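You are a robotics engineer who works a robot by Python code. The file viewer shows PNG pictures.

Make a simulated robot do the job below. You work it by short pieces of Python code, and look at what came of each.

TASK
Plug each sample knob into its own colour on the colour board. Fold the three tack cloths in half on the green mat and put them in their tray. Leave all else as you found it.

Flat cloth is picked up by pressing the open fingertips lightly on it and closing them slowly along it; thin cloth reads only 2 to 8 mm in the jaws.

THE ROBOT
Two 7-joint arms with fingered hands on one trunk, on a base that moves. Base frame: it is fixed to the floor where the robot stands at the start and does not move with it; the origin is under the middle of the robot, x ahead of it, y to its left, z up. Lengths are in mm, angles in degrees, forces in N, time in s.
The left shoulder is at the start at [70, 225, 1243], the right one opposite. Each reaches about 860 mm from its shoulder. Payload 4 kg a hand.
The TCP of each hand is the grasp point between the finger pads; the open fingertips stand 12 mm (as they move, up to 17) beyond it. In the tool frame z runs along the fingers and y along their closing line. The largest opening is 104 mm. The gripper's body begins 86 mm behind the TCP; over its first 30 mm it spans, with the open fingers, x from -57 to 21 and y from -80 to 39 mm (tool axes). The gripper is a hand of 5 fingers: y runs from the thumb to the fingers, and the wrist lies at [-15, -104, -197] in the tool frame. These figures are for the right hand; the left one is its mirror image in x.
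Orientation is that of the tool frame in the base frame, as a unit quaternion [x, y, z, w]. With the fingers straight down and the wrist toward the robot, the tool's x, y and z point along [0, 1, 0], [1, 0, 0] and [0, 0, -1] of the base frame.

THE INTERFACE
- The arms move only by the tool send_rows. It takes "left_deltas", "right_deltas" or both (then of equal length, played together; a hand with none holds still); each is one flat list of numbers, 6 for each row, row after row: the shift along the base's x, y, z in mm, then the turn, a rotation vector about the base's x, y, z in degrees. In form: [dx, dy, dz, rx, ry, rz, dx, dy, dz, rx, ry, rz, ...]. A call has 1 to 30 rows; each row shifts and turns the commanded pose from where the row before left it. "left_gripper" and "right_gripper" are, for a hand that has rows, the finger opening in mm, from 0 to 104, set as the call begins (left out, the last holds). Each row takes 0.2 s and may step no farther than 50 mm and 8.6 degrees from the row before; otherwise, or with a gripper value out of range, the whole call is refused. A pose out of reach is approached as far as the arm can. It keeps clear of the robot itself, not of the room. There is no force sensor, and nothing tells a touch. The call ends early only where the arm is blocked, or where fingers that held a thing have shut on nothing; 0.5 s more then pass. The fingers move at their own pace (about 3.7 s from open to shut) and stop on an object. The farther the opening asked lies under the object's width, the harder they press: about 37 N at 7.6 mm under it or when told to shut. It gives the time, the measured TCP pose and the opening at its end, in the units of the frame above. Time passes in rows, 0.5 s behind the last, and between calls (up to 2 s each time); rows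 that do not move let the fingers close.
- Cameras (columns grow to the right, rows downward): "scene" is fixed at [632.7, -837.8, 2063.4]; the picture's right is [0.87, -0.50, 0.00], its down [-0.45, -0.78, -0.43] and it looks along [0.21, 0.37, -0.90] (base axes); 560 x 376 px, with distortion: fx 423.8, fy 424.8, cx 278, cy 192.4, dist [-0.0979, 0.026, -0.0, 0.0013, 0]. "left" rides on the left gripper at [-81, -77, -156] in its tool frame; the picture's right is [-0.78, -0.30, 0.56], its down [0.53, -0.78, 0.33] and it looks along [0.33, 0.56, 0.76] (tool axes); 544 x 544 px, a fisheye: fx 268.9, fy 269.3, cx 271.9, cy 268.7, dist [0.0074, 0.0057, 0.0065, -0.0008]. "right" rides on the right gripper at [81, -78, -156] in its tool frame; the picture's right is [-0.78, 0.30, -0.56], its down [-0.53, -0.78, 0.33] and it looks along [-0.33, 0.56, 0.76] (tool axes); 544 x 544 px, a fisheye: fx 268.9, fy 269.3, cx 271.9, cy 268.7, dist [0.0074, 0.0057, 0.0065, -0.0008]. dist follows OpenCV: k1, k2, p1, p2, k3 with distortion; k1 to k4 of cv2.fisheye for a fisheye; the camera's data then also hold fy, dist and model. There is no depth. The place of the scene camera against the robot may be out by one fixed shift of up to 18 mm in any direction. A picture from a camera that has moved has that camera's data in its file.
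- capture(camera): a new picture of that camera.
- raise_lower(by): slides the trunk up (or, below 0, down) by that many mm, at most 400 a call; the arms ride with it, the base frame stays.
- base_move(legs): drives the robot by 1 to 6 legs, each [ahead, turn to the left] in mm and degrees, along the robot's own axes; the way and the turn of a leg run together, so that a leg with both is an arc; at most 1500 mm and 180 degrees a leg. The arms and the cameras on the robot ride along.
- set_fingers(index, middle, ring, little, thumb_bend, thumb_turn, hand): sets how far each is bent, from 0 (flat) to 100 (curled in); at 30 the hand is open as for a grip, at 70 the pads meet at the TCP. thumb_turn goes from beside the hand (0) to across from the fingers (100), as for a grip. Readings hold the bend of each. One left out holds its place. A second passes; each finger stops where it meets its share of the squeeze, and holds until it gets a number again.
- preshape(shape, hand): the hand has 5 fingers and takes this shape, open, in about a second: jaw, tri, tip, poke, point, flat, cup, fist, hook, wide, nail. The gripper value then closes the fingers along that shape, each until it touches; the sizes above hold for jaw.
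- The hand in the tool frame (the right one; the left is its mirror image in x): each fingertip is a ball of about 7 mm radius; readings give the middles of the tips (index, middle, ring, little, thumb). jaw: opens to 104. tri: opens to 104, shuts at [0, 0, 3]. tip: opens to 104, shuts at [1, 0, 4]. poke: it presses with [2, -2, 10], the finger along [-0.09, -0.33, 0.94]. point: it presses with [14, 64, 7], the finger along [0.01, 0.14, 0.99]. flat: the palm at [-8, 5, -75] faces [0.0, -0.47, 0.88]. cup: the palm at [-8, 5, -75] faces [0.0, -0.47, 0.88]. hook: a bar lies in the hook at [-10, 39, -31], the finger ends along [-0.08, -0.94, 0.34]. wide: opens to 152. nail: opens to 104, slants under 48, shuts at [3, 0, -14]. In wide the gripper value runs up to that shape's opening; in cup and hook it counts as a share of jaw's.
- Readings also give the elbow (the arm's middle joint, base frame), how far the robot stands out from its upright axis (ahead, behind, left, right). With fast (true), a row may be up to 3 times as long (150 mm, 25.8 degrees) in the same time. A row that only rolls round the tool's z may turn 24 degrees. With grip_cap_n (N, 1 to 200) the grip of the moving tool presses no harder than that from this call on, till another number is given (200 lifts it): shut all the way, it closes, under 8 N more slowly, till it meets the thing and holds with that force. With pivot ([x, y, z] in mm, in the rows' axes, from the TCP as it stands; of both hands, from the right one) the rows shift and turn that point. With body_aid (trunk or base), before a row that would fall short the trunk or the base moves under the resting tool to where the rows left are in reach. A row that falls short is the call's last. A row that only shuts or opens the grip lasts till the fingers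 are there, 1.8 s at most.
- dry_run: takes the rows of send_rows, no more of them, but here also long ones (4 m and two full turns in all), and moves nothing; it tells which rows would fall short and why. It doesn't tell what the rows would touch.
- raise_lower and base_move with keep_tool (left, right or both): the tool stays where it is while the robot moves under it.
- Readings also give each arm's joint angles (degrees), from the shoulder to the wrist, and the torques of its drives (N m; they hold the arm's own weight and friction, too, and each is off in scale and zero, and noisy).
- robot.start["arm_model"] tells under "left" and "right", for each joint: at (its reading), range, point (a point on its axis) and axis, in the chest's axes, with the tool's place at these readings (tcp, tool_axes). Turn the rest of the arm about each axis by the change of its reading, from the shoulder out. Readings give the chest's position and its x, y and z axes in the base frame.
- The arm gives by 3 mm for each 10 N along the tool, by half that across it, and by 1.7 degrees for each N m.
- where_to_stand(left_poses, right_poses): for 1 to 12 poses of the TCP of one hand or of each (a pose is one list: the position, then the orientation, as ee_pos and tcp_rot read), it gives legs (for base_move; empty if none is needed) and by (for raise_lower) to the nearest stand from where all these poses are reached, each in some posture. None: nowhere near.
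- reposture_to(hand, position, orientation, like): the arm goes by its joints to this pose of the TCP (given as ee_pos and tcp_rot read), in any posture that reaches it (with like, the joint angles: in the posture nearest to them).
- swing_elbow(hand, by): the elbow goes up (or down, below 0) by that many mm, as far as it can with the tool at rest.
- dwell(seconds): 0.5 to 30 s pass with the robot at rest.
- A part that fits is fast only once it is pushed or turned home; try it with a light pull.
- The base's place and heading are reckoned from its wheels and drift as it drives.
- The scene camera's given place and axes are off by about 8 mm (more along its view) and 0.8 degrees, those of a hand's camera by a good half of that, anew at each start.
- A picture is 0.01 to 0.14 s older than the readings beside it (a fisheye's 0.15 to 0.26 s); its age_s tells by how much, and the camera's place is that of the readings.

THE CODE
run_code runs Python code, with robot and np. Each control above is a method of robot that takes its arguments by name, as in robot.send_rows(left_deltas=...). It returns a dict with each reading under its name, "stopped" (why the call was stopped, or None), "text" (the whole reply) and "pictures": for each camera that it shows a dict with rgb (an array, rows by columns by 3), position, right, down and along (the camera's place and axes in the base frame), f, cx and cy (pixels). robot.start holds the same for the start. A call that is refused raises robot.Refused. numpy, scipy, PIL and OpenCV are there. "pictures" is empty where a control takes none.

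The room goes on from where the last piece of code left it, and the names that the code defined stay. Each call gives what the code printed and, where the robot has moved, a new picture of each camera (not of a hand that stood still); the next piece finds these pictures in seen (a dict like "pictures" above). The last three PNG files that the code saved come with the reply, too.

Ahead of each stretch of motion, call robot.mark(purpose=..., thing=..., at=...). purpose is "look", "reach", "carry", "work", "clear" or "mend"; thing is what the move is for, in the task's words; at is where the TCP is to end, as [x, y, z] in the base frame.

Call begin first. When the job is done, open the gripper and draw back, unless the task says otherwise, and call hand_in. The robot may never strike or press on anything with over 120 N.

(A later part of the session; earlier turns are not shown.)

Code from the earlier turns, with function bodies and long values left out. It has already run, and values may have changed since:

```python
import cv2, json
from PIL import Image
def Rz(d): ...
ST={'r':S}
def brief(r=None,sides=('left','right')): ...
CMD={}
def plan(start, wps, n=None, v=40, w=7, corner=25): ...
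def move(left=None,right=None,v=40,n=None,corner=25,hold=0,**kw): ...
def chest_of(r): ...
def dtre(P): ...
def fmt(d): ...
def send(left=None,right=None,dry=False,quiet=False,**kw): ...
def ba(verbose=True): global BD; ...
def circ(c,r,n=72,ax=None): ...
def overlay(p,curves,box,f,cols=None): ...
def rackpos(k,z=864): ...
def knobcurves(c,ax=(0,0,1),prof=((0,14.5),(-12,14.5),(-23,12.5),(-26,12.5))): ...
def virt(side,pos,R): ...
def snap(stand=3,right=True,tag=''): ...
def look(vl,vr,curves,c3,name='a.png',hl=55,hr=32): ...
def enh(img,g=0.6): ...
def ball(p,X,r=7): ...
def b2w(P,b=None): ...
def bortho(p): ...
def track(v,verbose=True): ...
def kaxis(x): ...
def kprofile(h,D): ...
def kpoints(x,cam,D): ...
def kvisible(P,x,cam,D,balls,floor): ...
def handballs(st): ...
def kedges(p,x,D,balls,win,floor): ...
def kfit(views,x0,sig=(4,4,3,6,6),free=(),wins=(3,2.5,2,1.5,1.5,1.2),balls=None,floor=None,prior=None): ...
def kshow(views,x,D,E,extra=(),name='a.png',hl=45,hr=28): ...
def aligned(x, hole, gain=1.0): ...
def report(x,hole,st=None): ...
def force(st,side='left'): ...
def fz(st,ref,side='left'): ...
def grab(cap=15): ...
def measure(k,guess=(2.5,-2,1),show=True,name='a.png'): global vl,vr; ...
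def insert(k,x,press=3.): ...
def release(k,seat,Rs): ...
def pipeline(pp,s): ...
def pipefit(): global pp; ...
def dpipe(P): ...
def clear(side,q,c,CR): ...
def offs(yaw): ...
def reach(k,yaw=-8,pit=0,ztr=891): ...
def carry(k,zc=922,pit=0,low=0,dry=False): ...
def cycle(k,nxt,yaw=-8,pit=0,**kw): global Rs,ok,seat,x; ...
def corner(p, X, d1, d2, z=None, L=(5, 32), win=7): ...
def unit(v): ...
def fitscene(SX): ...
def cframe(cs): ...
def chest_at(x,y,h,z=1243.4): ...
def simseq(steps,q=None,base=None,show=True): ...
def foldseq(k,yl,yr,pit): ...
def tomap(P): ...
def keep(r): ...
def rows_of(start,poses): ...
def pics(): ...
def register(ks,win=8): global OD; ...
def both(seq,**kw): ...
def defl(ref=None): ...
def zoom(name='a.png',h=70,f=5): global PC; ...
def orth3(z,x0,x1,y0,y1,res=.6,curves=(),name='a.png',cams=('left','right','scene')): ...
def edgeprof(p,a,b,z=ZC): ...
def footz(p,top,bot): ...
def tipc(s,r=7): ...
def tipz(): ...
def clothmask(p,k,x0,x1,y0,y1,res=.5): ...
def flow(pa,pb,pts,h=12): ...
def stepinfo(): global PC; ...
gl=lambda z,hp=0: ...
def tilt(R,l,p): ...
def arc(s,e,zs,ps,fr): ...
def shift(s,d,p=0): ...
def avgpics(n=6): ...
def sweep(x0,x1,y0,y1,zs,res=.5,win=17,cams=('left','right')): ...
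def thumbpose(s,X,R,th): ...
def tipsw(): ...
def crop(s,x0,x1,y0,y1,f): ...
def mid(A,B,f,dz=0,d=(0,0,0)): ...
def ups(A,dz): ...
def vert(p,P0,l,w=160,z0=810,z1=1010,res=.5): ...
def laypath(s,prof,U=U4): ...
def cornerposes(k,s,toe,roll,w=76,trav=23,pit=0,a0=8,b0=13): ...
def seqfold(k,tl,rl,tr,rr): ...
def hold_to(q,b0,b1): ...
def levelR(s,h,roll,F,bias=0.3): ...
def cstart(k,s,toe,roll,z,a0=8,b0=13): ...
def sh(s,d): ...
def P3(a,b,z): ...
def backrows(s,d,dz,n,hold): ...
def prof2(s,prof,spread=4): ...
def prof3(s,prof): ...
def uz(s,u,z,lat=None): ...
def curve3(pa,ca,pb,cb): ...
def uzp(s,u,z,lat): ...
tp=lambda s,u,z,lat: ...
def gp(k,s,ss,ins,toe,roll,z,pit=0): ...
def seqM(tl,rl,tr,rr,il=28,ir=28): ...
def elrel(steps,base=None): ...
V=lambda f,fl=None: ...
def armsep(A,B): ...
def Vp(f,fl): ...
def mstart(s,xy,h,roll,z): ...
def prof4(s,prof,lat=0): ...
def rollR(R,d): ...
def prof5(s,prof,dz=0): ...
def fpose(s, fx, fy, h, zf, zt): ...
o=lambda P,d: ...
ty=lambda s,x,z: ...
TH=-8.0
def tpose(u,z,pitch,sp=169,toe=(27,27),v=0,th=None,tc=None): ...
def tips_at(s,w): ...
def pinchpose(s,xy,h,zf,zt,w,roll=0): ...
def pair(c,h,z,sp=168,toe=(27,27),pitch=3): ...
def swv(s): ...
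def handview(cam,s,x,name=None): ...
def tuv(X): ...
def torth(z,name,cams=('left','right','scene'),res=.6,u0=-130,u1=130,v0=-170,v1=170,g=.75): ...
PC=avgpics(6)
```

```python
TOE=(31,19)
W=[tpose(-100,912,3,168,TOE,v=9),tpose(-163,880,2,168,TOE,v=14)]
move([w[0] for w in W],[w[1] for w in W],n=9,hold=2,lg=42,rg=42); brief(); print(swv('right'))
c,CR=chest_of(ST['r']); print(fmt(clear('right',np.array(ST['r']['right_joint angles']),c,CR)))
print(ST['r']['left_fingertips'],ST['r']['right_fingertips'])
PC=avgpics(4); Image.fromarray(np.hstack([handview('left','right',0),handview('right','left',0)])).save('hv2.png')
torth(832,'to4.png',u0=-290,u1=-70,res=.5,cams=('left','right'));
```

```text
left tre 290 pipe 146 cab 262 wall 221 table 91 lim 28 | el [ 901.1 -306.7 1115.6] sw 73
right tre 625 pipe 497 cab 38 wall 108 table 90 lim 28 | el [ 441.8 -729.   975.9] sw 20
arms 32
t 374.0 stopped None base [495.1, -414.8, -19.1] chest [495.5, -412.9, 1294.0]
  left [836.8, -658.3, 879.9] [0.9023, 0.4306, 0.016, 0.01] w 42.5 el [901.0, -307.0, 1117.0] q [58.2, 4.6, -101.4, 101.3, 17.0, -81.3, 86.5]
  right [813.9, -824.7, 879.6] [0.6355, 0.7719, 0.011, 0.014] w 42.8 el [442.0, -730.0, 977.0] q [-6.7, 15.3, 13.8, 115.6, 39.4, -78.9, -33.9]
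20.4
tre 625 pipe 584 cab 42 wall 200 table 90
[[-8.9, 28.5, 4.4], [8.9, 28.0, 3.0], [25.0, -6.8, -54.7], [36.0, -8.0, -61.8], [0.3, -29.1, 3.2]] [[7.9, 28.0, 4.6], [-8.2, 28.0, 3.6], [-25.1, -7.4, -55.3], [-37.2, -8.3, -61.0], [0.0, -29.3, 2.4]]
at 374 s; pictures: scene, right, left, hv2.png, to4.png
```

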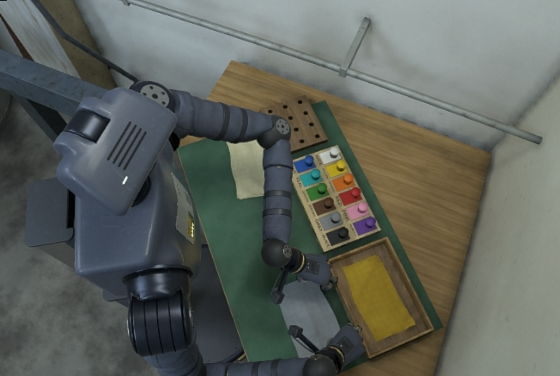

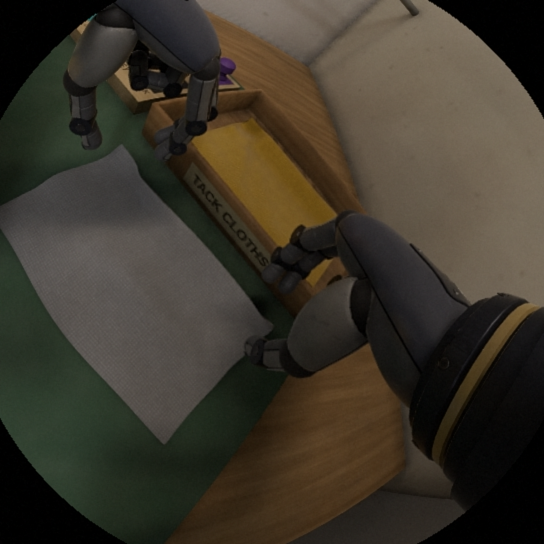

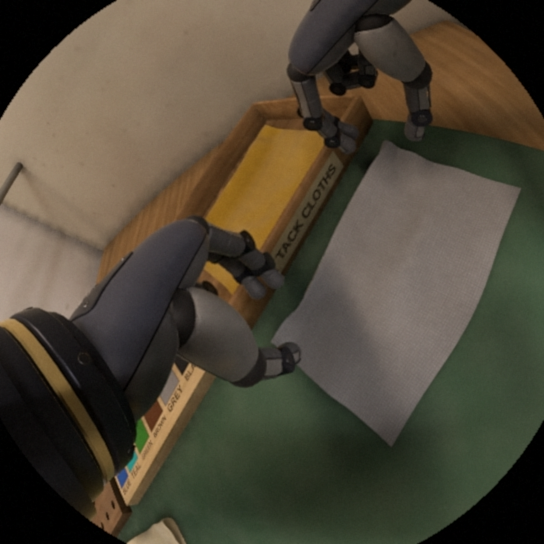

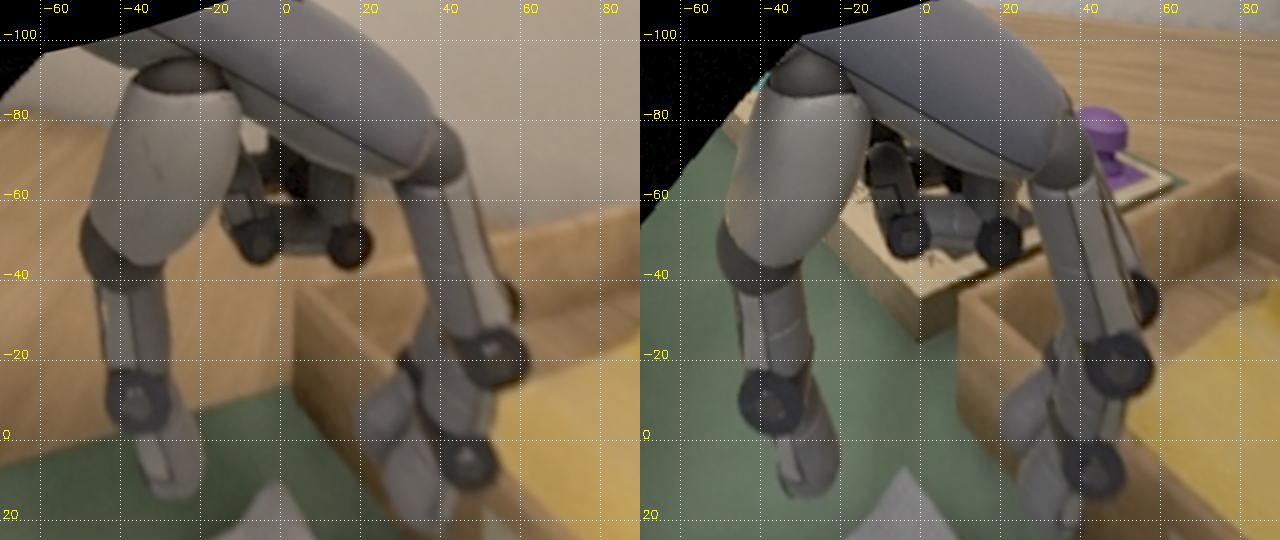

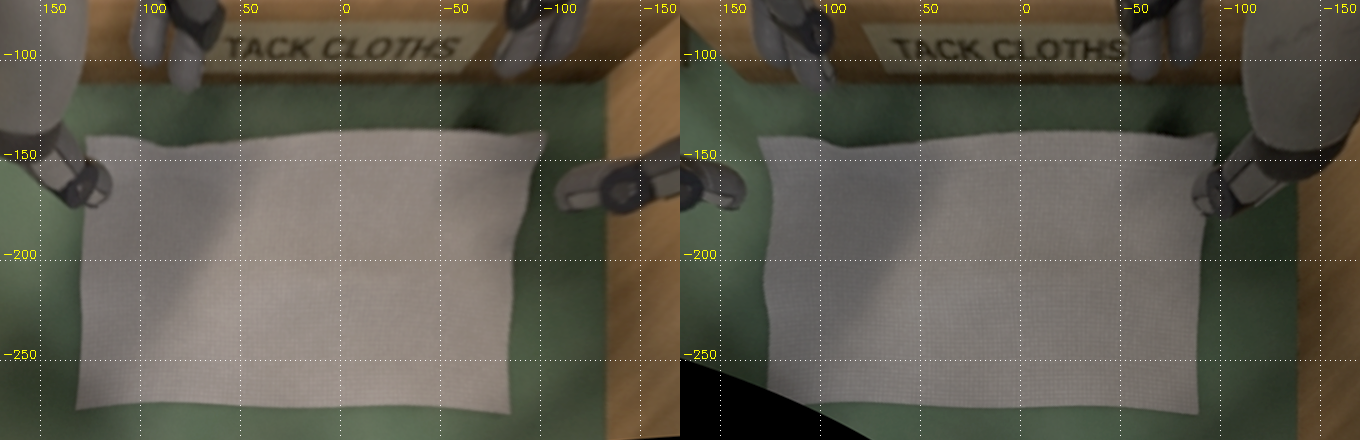

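```python
TOE=(27,21); V=18.5; SP=165
def gp(ul,ur,z,p): return (tpose(ul,z,p,SP,TOE,v=V)[0],tpose(ur,z,p,SP,TOE,v=V)[1])
W=[gp(-157,-157,860,2),gp(-160,-160,847,2),gp(-165.5,-167,838,2),gp(-166.5,-168.5,833.3,1.5)]
robot.mark(purpose='reach',thing='grey tack cloth (at its crease)',at=W[-1][1][0].tolist())
move([w[0] for w in W],[w[1] for w in W],n=7,corner=4,hold=1); brief(); tipsw(); zoom('z5.png',h=80,f=4)
```

```text
left tre 283 pipe 167 cab 258 wall 314 table 44 lim 27 | el [ 883.6 -307.9 1093.5] sw 71
right tre 622 pipe 583 cab 43 wall 200 table 44 lim 29 | el [ 431.2 -718.3  975.9] sw 21
arms 25
t 376.1 stopped None base [495.1, -414.8, -19.1] chest [495.3, -412.3, 1293.2]
  left [833.9, -654.5, 834.0] [0.8864, 0.4627, 0.012, 0.006] w 42.1 el [884.0, -309.0, 1094.0] q [53.7, 3.3, -103.7, 95.2, 13.0, -79.3, 90.7]
  right [809.7, -817.7, 834.5] [0.6223, 0.7826, 0.007, 0.011] w 42.1 el [434.0, -718.0, 975.0] q [-8.7, 13.9, 12.5, 109.9, 39.5, -73.2, -39.7]
left [[852.3, -678.1, 830.1], [862.0, -663.2, 831.7], [841.1, -630.1, 888.9], [846.3, -620.4, 896.2], [811.6, -637.8, 830.5]]
right [[835.3, -803.7, 830.5], [838.9, -819.4, 831.7], [806.7, -843.7, 889.8], [808.4, -855.6, 895.6], [783.5, -823.9, 830.5]]
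at 376 s; pictures: scene, right, left, z5.png
```

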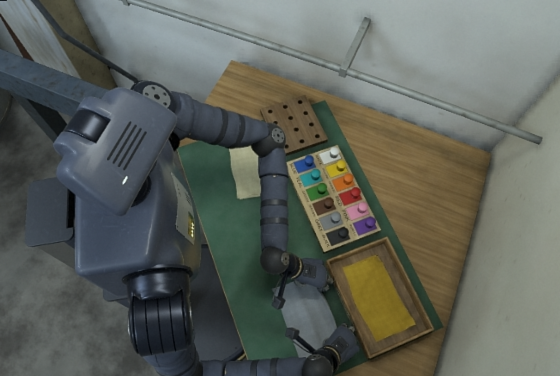

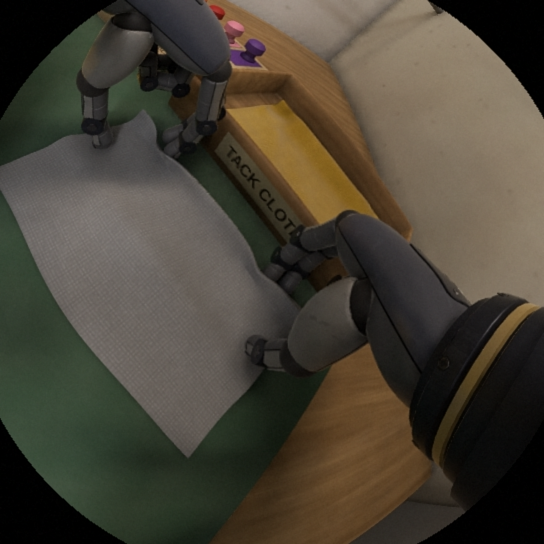

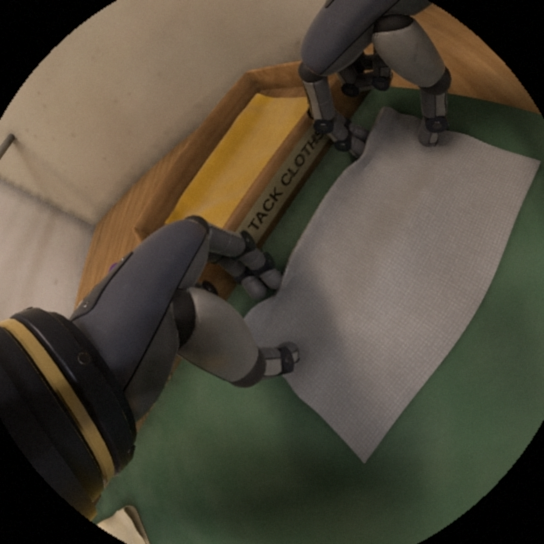

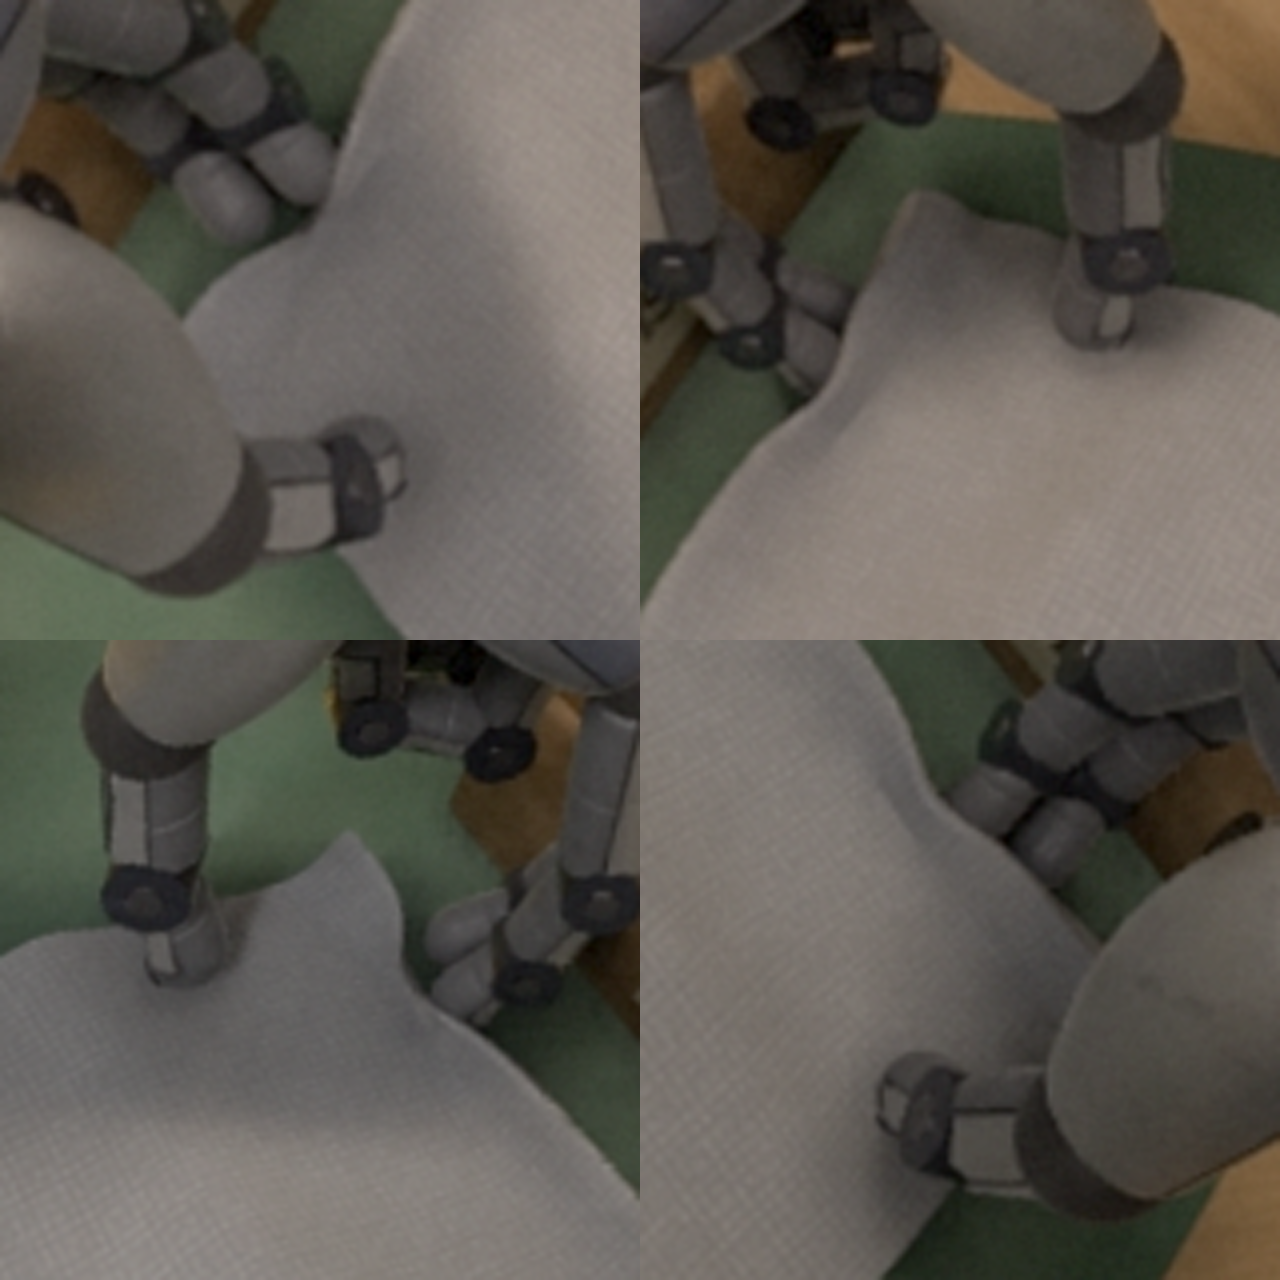

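```python
A=(CMD['left'],CMD['right']); B=gp(-159.5,-161,833.3,1.5)
robot.mark(purpose='work',thing='grey tack cloth (pinch at its crease)',at=B[1][0].tolist())
fs=[0,0,.1,.25,.4,.55,.7,.85,1,1,1]
send([mid(A[0],B[0],f) for f in fs],[mid(A[1],B[1],f) for f in fs],lg=0,rg=0,grip_cap_n=10,quiet=True); brief(); tipsw(); zoom('z6.png',h=80,f=4)
```

```text
t 380.4 stopped None base [495.1, -414.8, -19.1] chest [494.3, -412.7, 1293.0]
  left [838.6, -657.1, 835.5] [0.8871, 0.4615, 0.009, 0.008] w 0.0 el [886.0, -308.0, 1095.0] q [54.0, 3.6, -103.2, 94.7, 13.4, -78.3, 90.2]
  right [815.1, -818.5, 834.7] [0.6224, 0.7826, 0.007, 0.01] w 0.0 el [440.0, -720.0, 974.0] q [-7.6, 13.9, 11.8, 109.1, 39.0, -73.4, -39.2]
left [[839.3, -668.2, 830.4], [849.6, -653.2, 832.3], [848.5, -633.8, 901.0], [854.1, -623.7, 905.7], [832.1, -653.7, 832.4]]
right [[815.7, -807.8, 830.6], [818.9, -827.2, 829.5], [815.3, -843.7, 900.6], [815.7, -855.7, 905.2], [803.8, -821.4, 831.8]]
at 380 s; pictures: scene, right, left, z6.png
```

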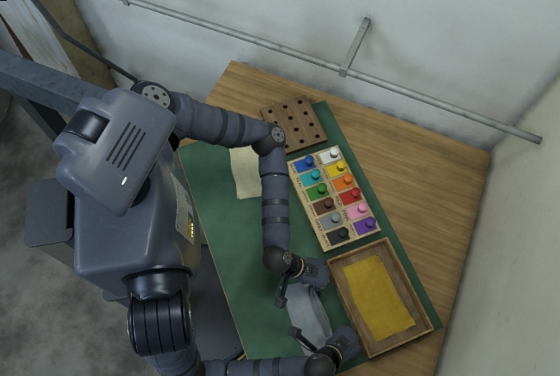

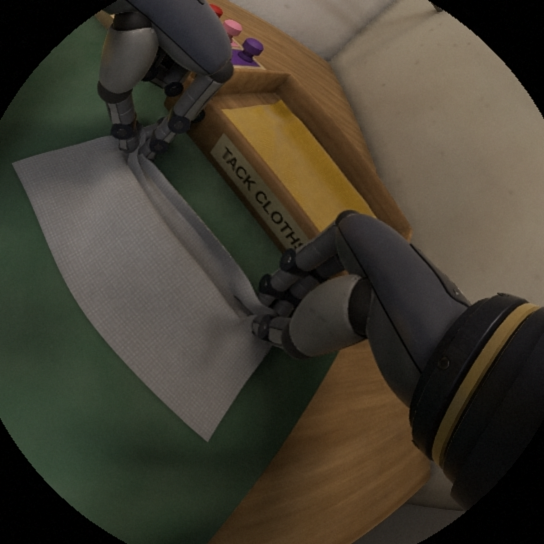

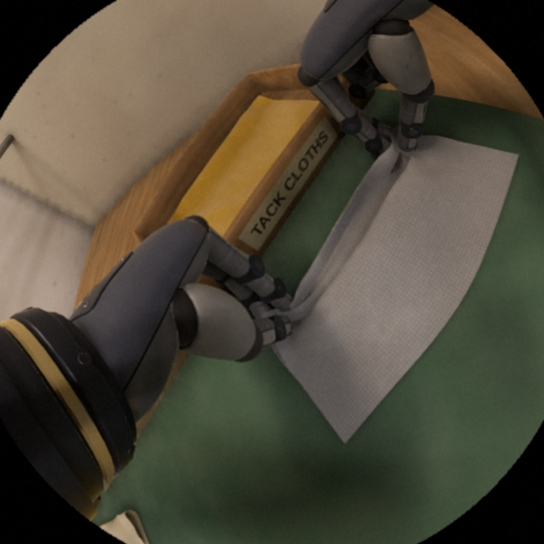

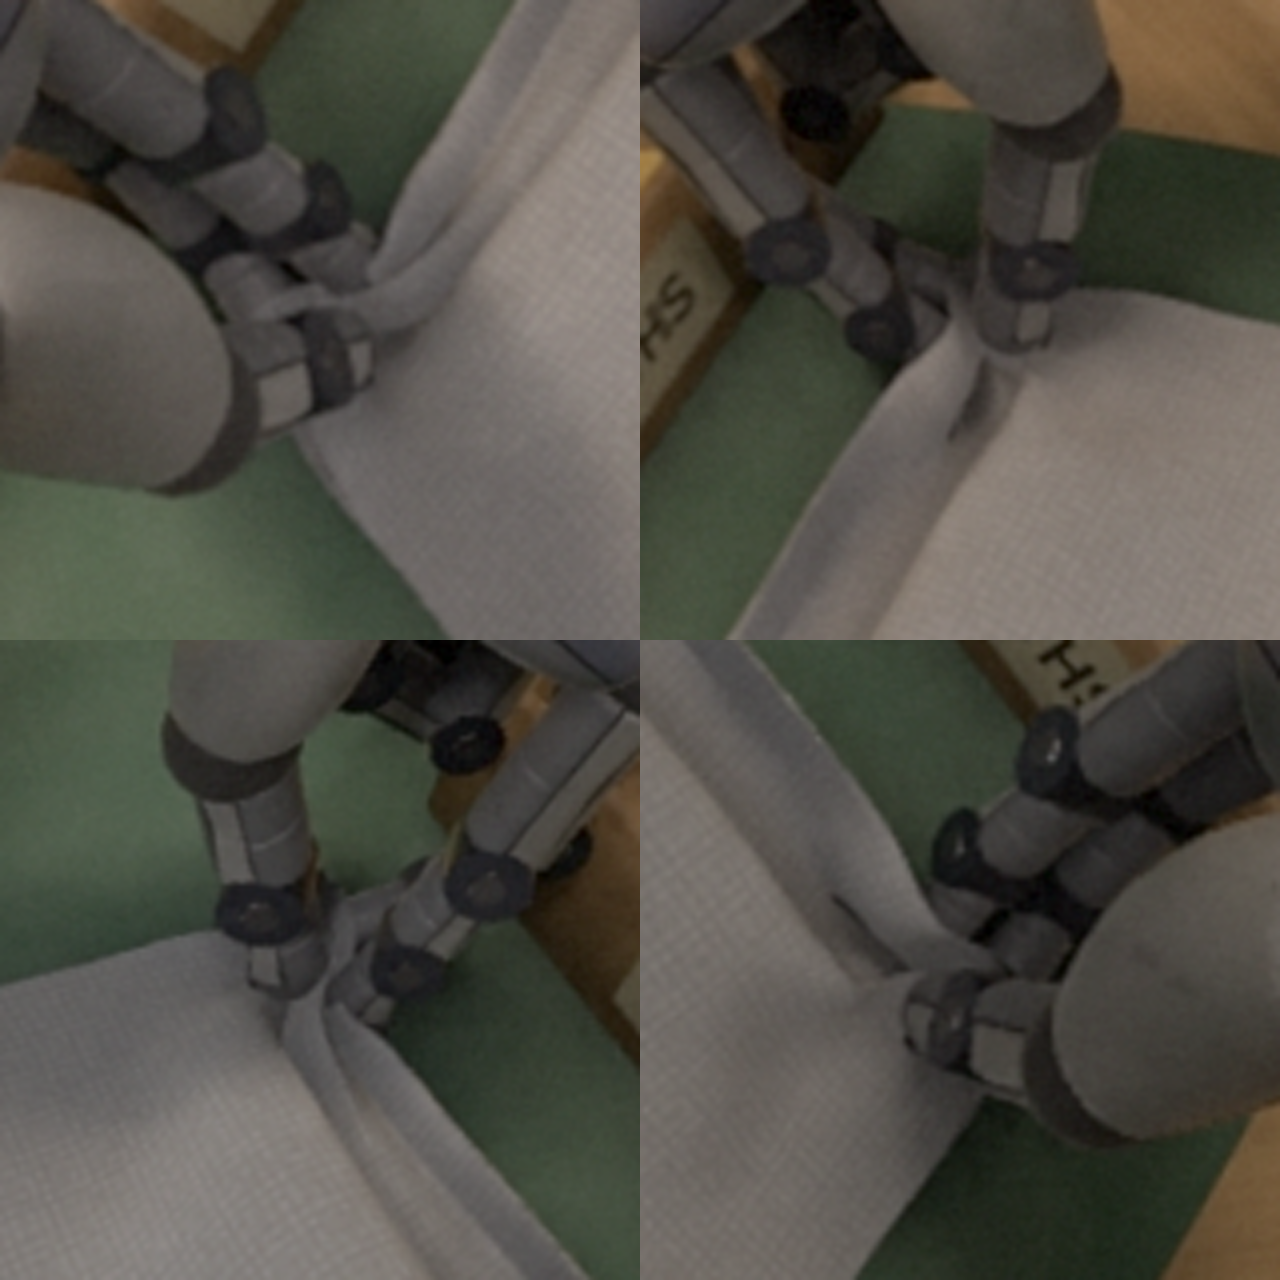

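```python
robot.mark(purpose='carry',thing='grey tack cloth (into the tray)',at=[1010,-868,853])
TOE=(31,18)
W=[tpose(-160,865,2,165,(28,20),v=18),tpose(-138,962,6,167,TOE,v=6)]
move([w[0] for w in W],[w[1] for w in W],v=24,hold=2); brief(); print(swv('right'))
c,CR=chest_of(ST['r']); print(fmt(clear('right',np.array(ST['r']['right_joint angles']),c,CR)))
PC=avgpics(3); l=Rz(TH)[:2,1]; P0=(CMD['left'][0][:2]+CMD['right'][0][:2])/2
Image.fromarray(np.hstack([enh(vert(PC[s],P0,l),.7) for s in('left','right')])).save('gv1.png')
```

```text
left tre 284 pipe 155 cab 263 wall 293 table 54 lim 27 | el [ 919.2 -317.9 1156.2] sw 75
right tre 621 pipe 550 cab 34 wall 179 table 54 lim 22 | el [ 479.4 -755.8  980.6] sw 18
arms 25
t 382.6 stopped None base [495.1, -414.8, -19.1] chest [495.5, -412.8, 1294.1]
  left [860.3, -670.2, 963.0] [0.9002, 0.4325, 0.042, 0.028] w 0.0 el [920.0, -319.0, 1157.0] q [65.8, 3.9, -95.2, 106.3, 22.9, -88.4, 83.2]
  right [837.0, -835.4, 962.1] [0.6413, 0.7655, 0.026, 0.045] w 0.0 el [479.0, -757.0, 982.0] q [1.3, 17.7, 15.3, 121.7, 41.1, -87.7, -27.5]
18.4
tre 632 pipe 550 cab 33 wall 180 table 102
at 384 s; pictures: scene, right, left, gv1.png
```

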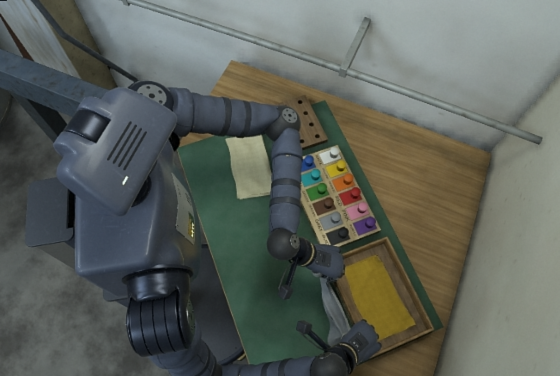

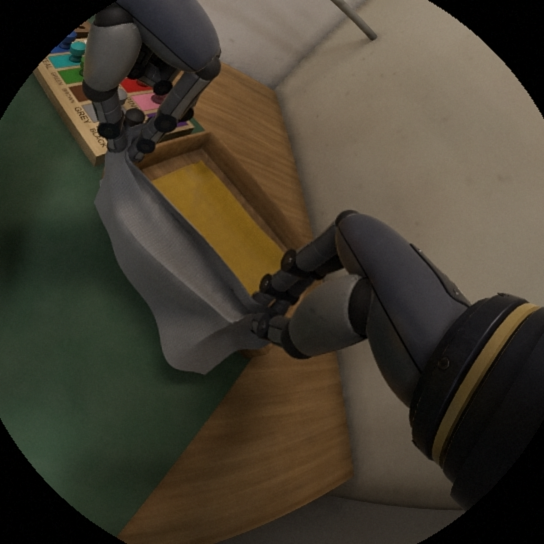

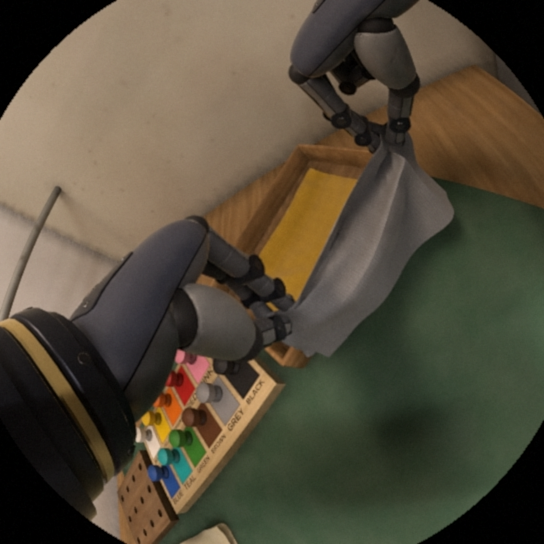

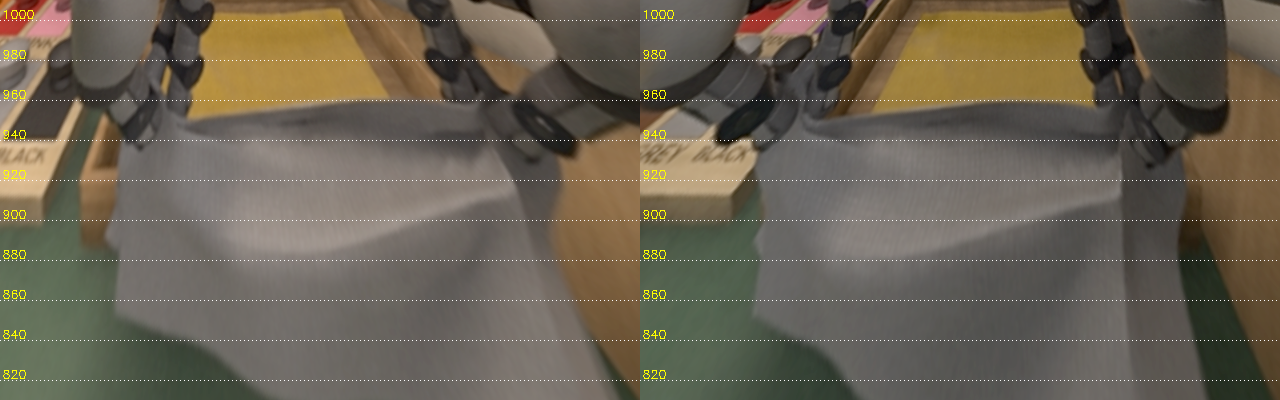

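```python
W=[tpose(-85,950,7,167,TOE,v=0),tpose(-40,921,7,167,TOE,v=0),tpose(-4,901,7,167,(30,20),v=0)]
move([w[0] for w in W],[w[1] for w in W],v=20,corner=15,hold=2); brief(); print(swv('right'))
PC=avgpics(3); Image.fromarray(np.hstack([cv2.resize(enh(PC[s]['rgb'],.7),None,fx=1.7,fy=1.7,interpolation=cv2.INTER_CUBIC) for s in('left','right')])).save('tr3.png')
torth(833,'to5.png');
```

```text
left tre 299 pipe 145 cab 270 wall 194 table 112 lim 27 | el [ 920.5 -312.6 1153.8] sw 80
right tre 631 pipe 482 cab 34 wall 81 table 102 lim 24 | el [ 576.8 -766.3  998.4] sw 13
arms 29
t 386.6 stopped None base [495.1, -414.8, -19.1] chest [495.5, -412.8, 1293.3]
  left [991.8, -695.5, 902.3] [0.8982, 0.4355, 0.049, 0.035] w 0.0 el [921.0, -313.0, 1154.0] q [65.4, 4.9, -95.4, 80.6, 23.8, -64.2, 72.9]
  right [969.3, -860.2, 901.5] [0.6284, 0.7756, 0.031, 0.051] w 0.0 el [577.0, -769.0, 998.0] q [19.0, 14.6, 4.7, 89.9, 36.2, -72.9, -35.9]
13.5
at 387 s; pictures: scene, right, left, tr3.png, to5.png
```

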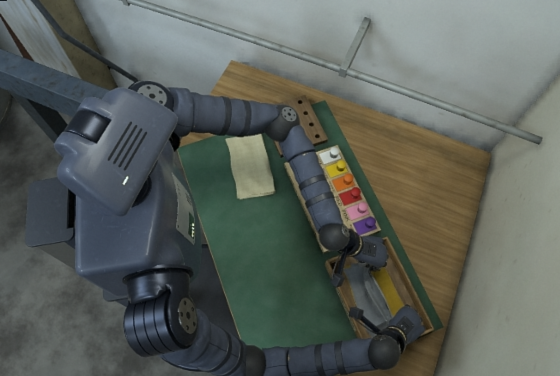

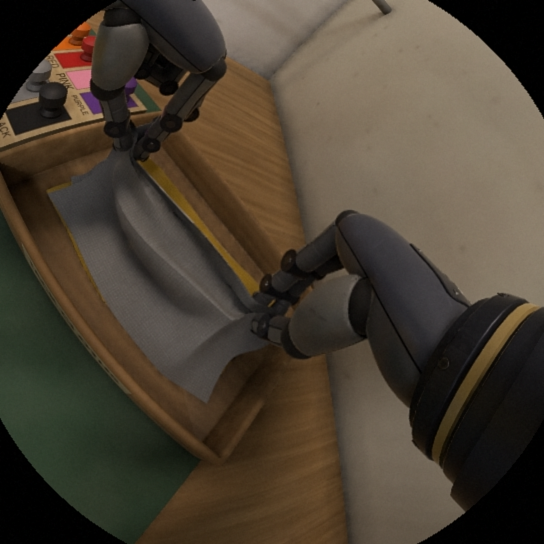

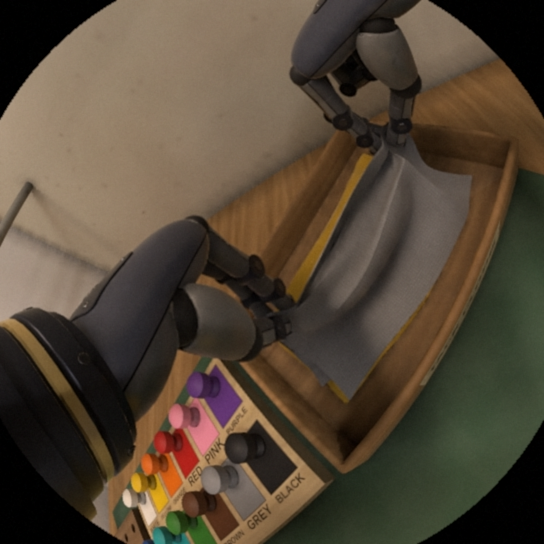

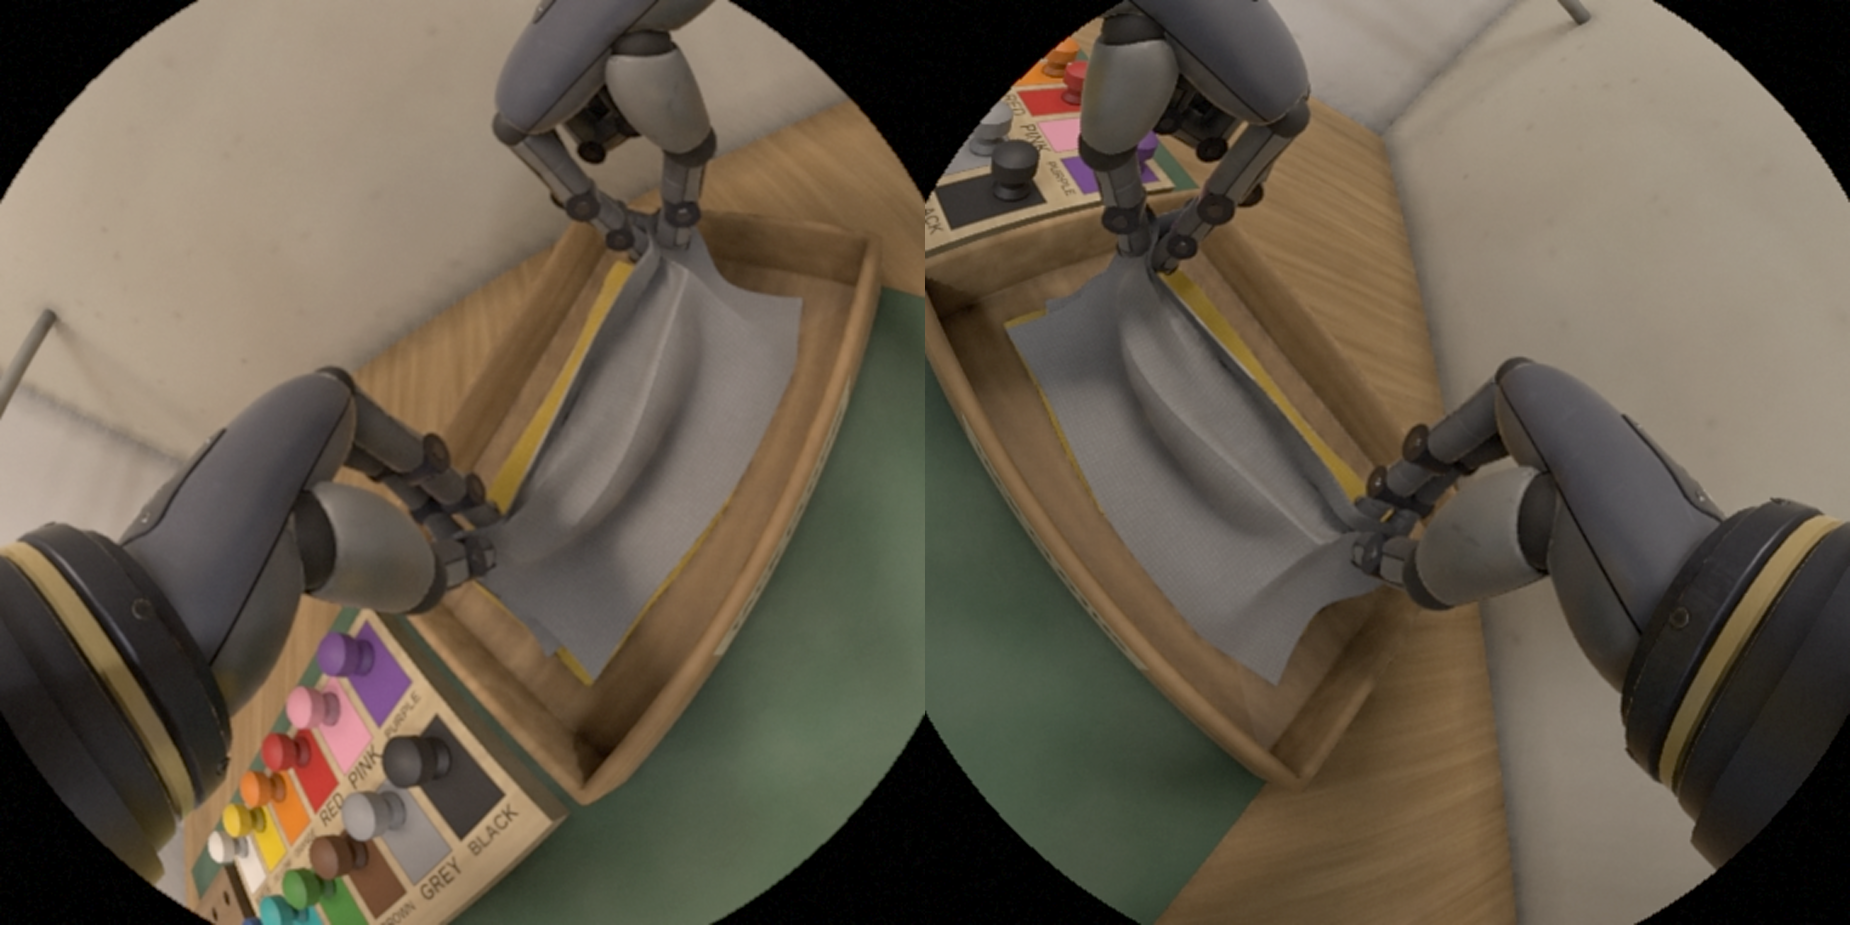

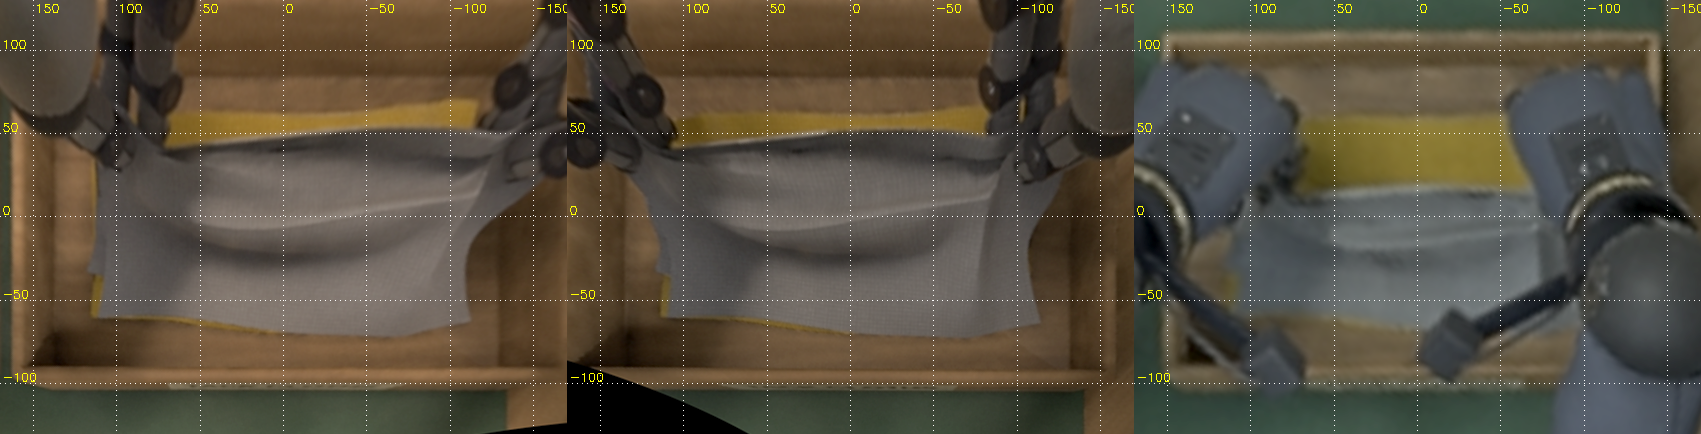

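```python
W=[tpose(22,878,7,168,(29,21),v=0),tpose(42,853,6,168,(28,22),v=0)]
move([w[0] for w in W],[w[1] for w in W],v=16,corner=10,hold=2,quiet=True); brief()
PC=avgpics(3); Image.fromarray(np.hstack([cv2.resize(enh(PC[s]['rgb'],.7),None,fx=1.7,fy=1.7,interpolation=cv2.INTER_CUBIC) for s in('left','right')])).save('tr4.png')
torth(834,'to6.png');
```

```text
t 388.3 stopped None base [495.1, -414.8, -19.1] chest [495.5, -412.8, 1293.3]
  left [1037.5, -701.5, 854.1] [0.8897, 0.4533, 0.044, 0.031] w 0.0 el [905.0, -331.0, 1136.0] q [61.9, 1.0, -94.8, 63.7, 23.8, -53.7, 69.4]
  right [1014.6, -866.7, 852.9] [0.6147, 0.7871, 0.025, 0.044] w 0.0 el [618.0, -771.0, 1015.0] q [26.7, 12.9, 1.4, 70.8, 37.2, -64.2, -43.7]
at 388 s; pictures: scene, right, left, tr4.png, to6.png
```

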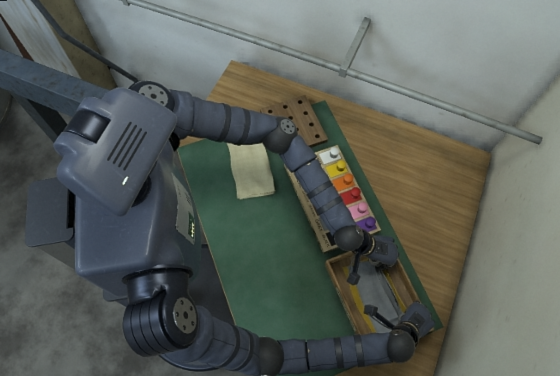

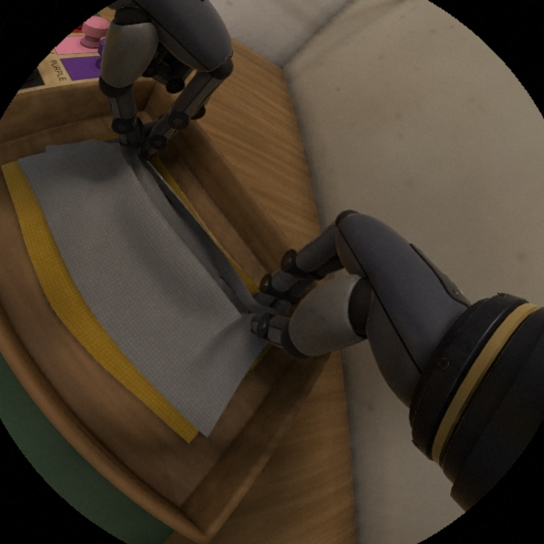

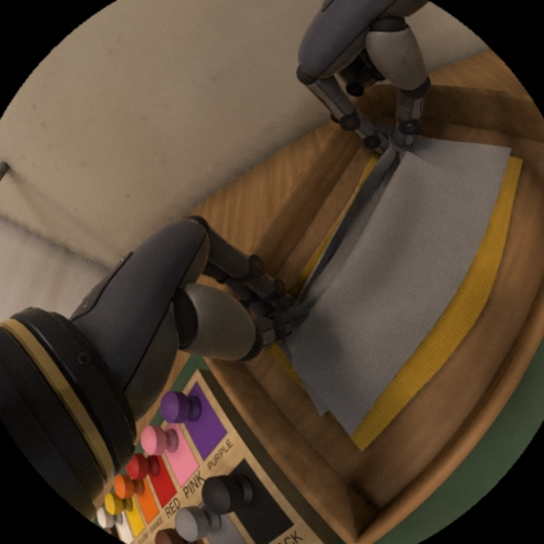

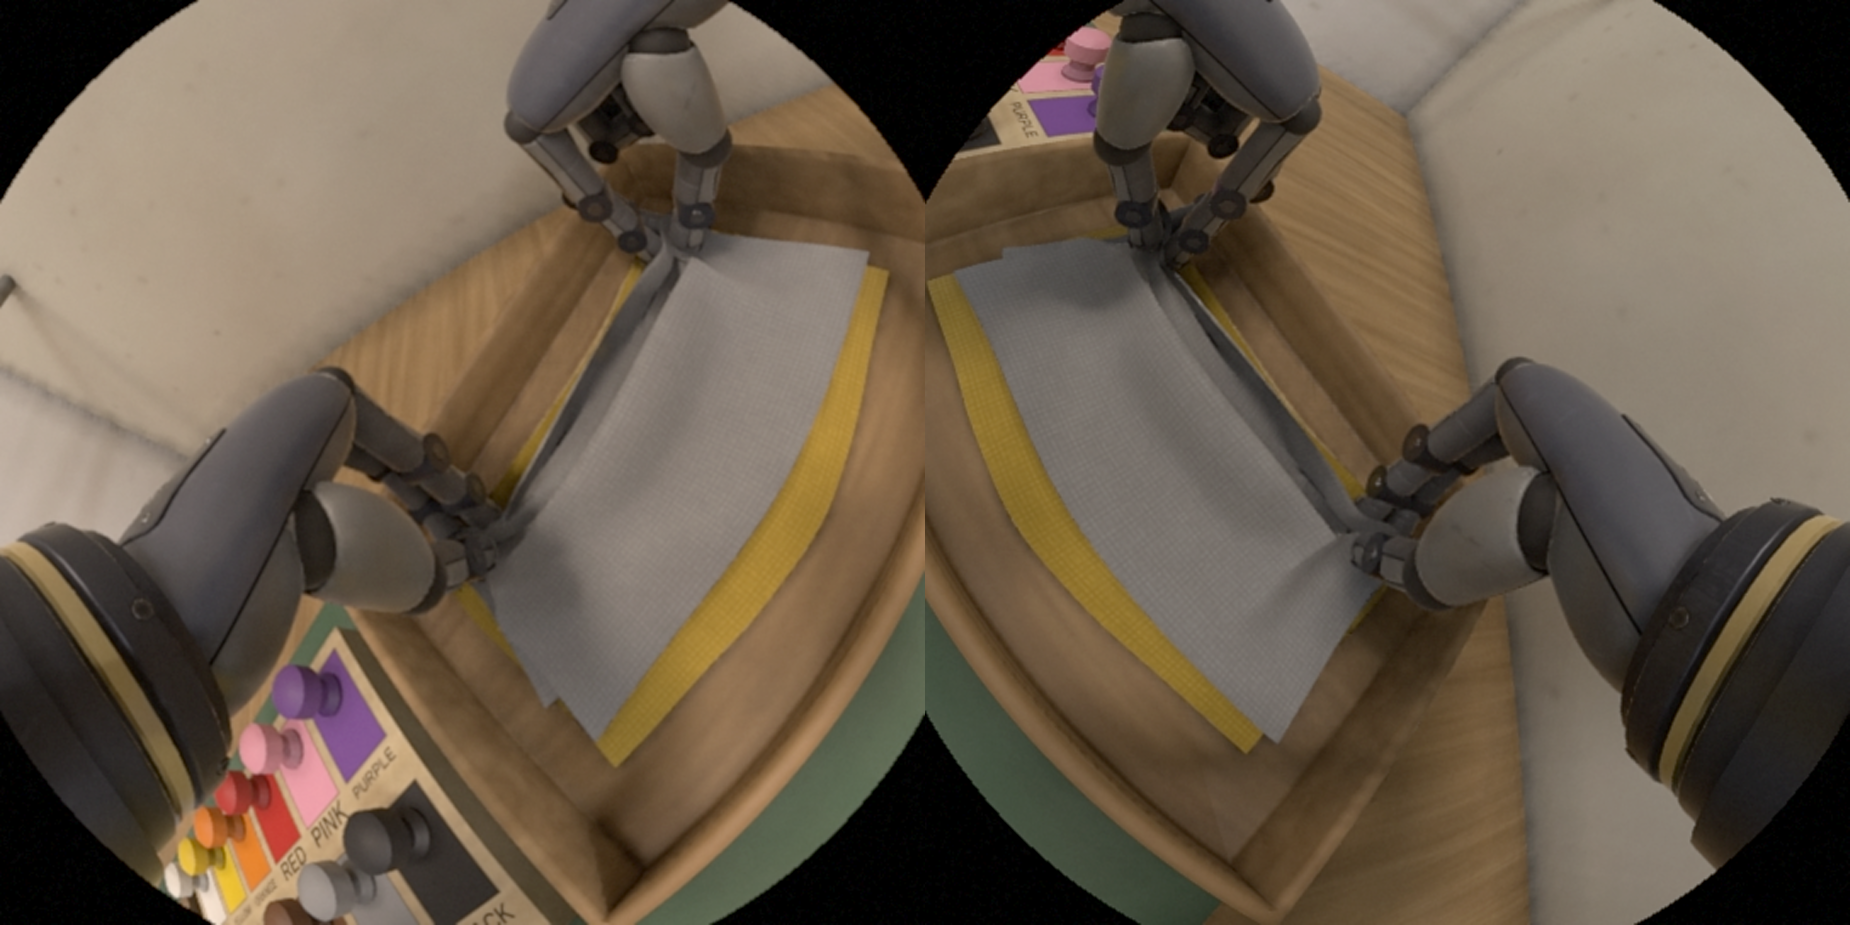

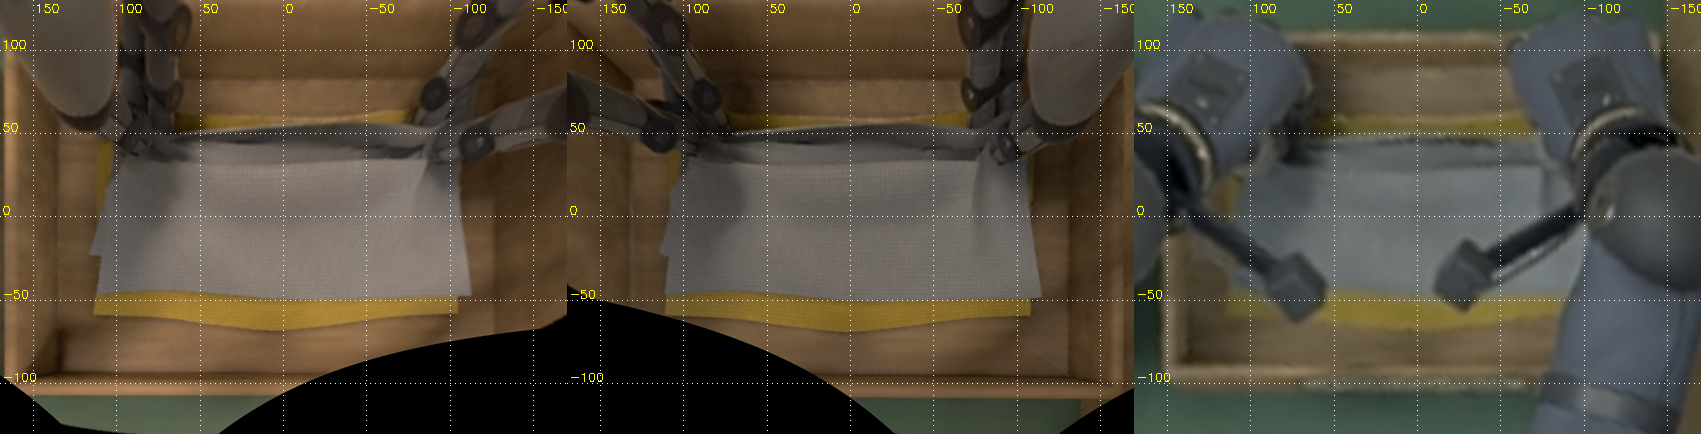

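```python
W=[tpose(42,854,6,168,(28,22),v=0),tpose(46,866,6,168,(28,22),v=0),tpose(35,895,6,168,(28,22),v=0),tpose(-5,920,5,168,(28,22),v=10)]
robot.mark(purpose='clear',thing='grey tack cloth',at=W[-1][1][0].tolist())
pl_=[W[0][0]]*3+plan(W[0][0],[w[0] for w in W[1:]],7,corner=10); pr_=[W[0][1]]*3+plan(W[0][1],[w[1] for w in W[1:]],7,corner=10)
send(pl_+[pl_[-1]],pr_+[pr_[-1]],lg=42,rg=42); brief(); print(swv('right'))
PC=avgpics(4); torth(835,'to7.png',res=.55)
Image.fromarray(np.hstack([cv2.resize(enh(PC[s]['rgb'],.7),None,fx=1.7,fy=1.7,interpolation=cv2.INTER_CUBIC) for s in('left','right')])).save('tr5.png')
```

```text
left tre 298 pipe 140 cab 360 wall 161 table 65 lim 24 | el [ 926.4 -302.3 1159. ] sw 78
right tre 633 pipe 459 cab 61 wall 47 table 65 lim 36 | el [ 585.2 -774.6 1003.7] sw 14
arms 31
t 391.1 stopped None base [495.1, -414.8, -19.1] chest [495.8, -413.0, 1293.5]
  left [993.0, -684.0, 919.8] [0.8902, 0.4535, 0.037, 0.024] w 40.7 el [926.0, -303.0, 1160.0] q [66.2, 6.8, -93.0, 83.9, 26.4, -67.9, 72.6]
  right [969.6, -851.2, 919.6] [0.6144, 0.7877, 0.023, 0.038] w 42.8 el [587.0, -772.0, 1003.0] q [21.1, 14.7, 3.7, 91.4, 36.1, -77.9, -34.9]
13.4
at 391 s; pictures: scene, right, left, to7.png, tr5.png
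```

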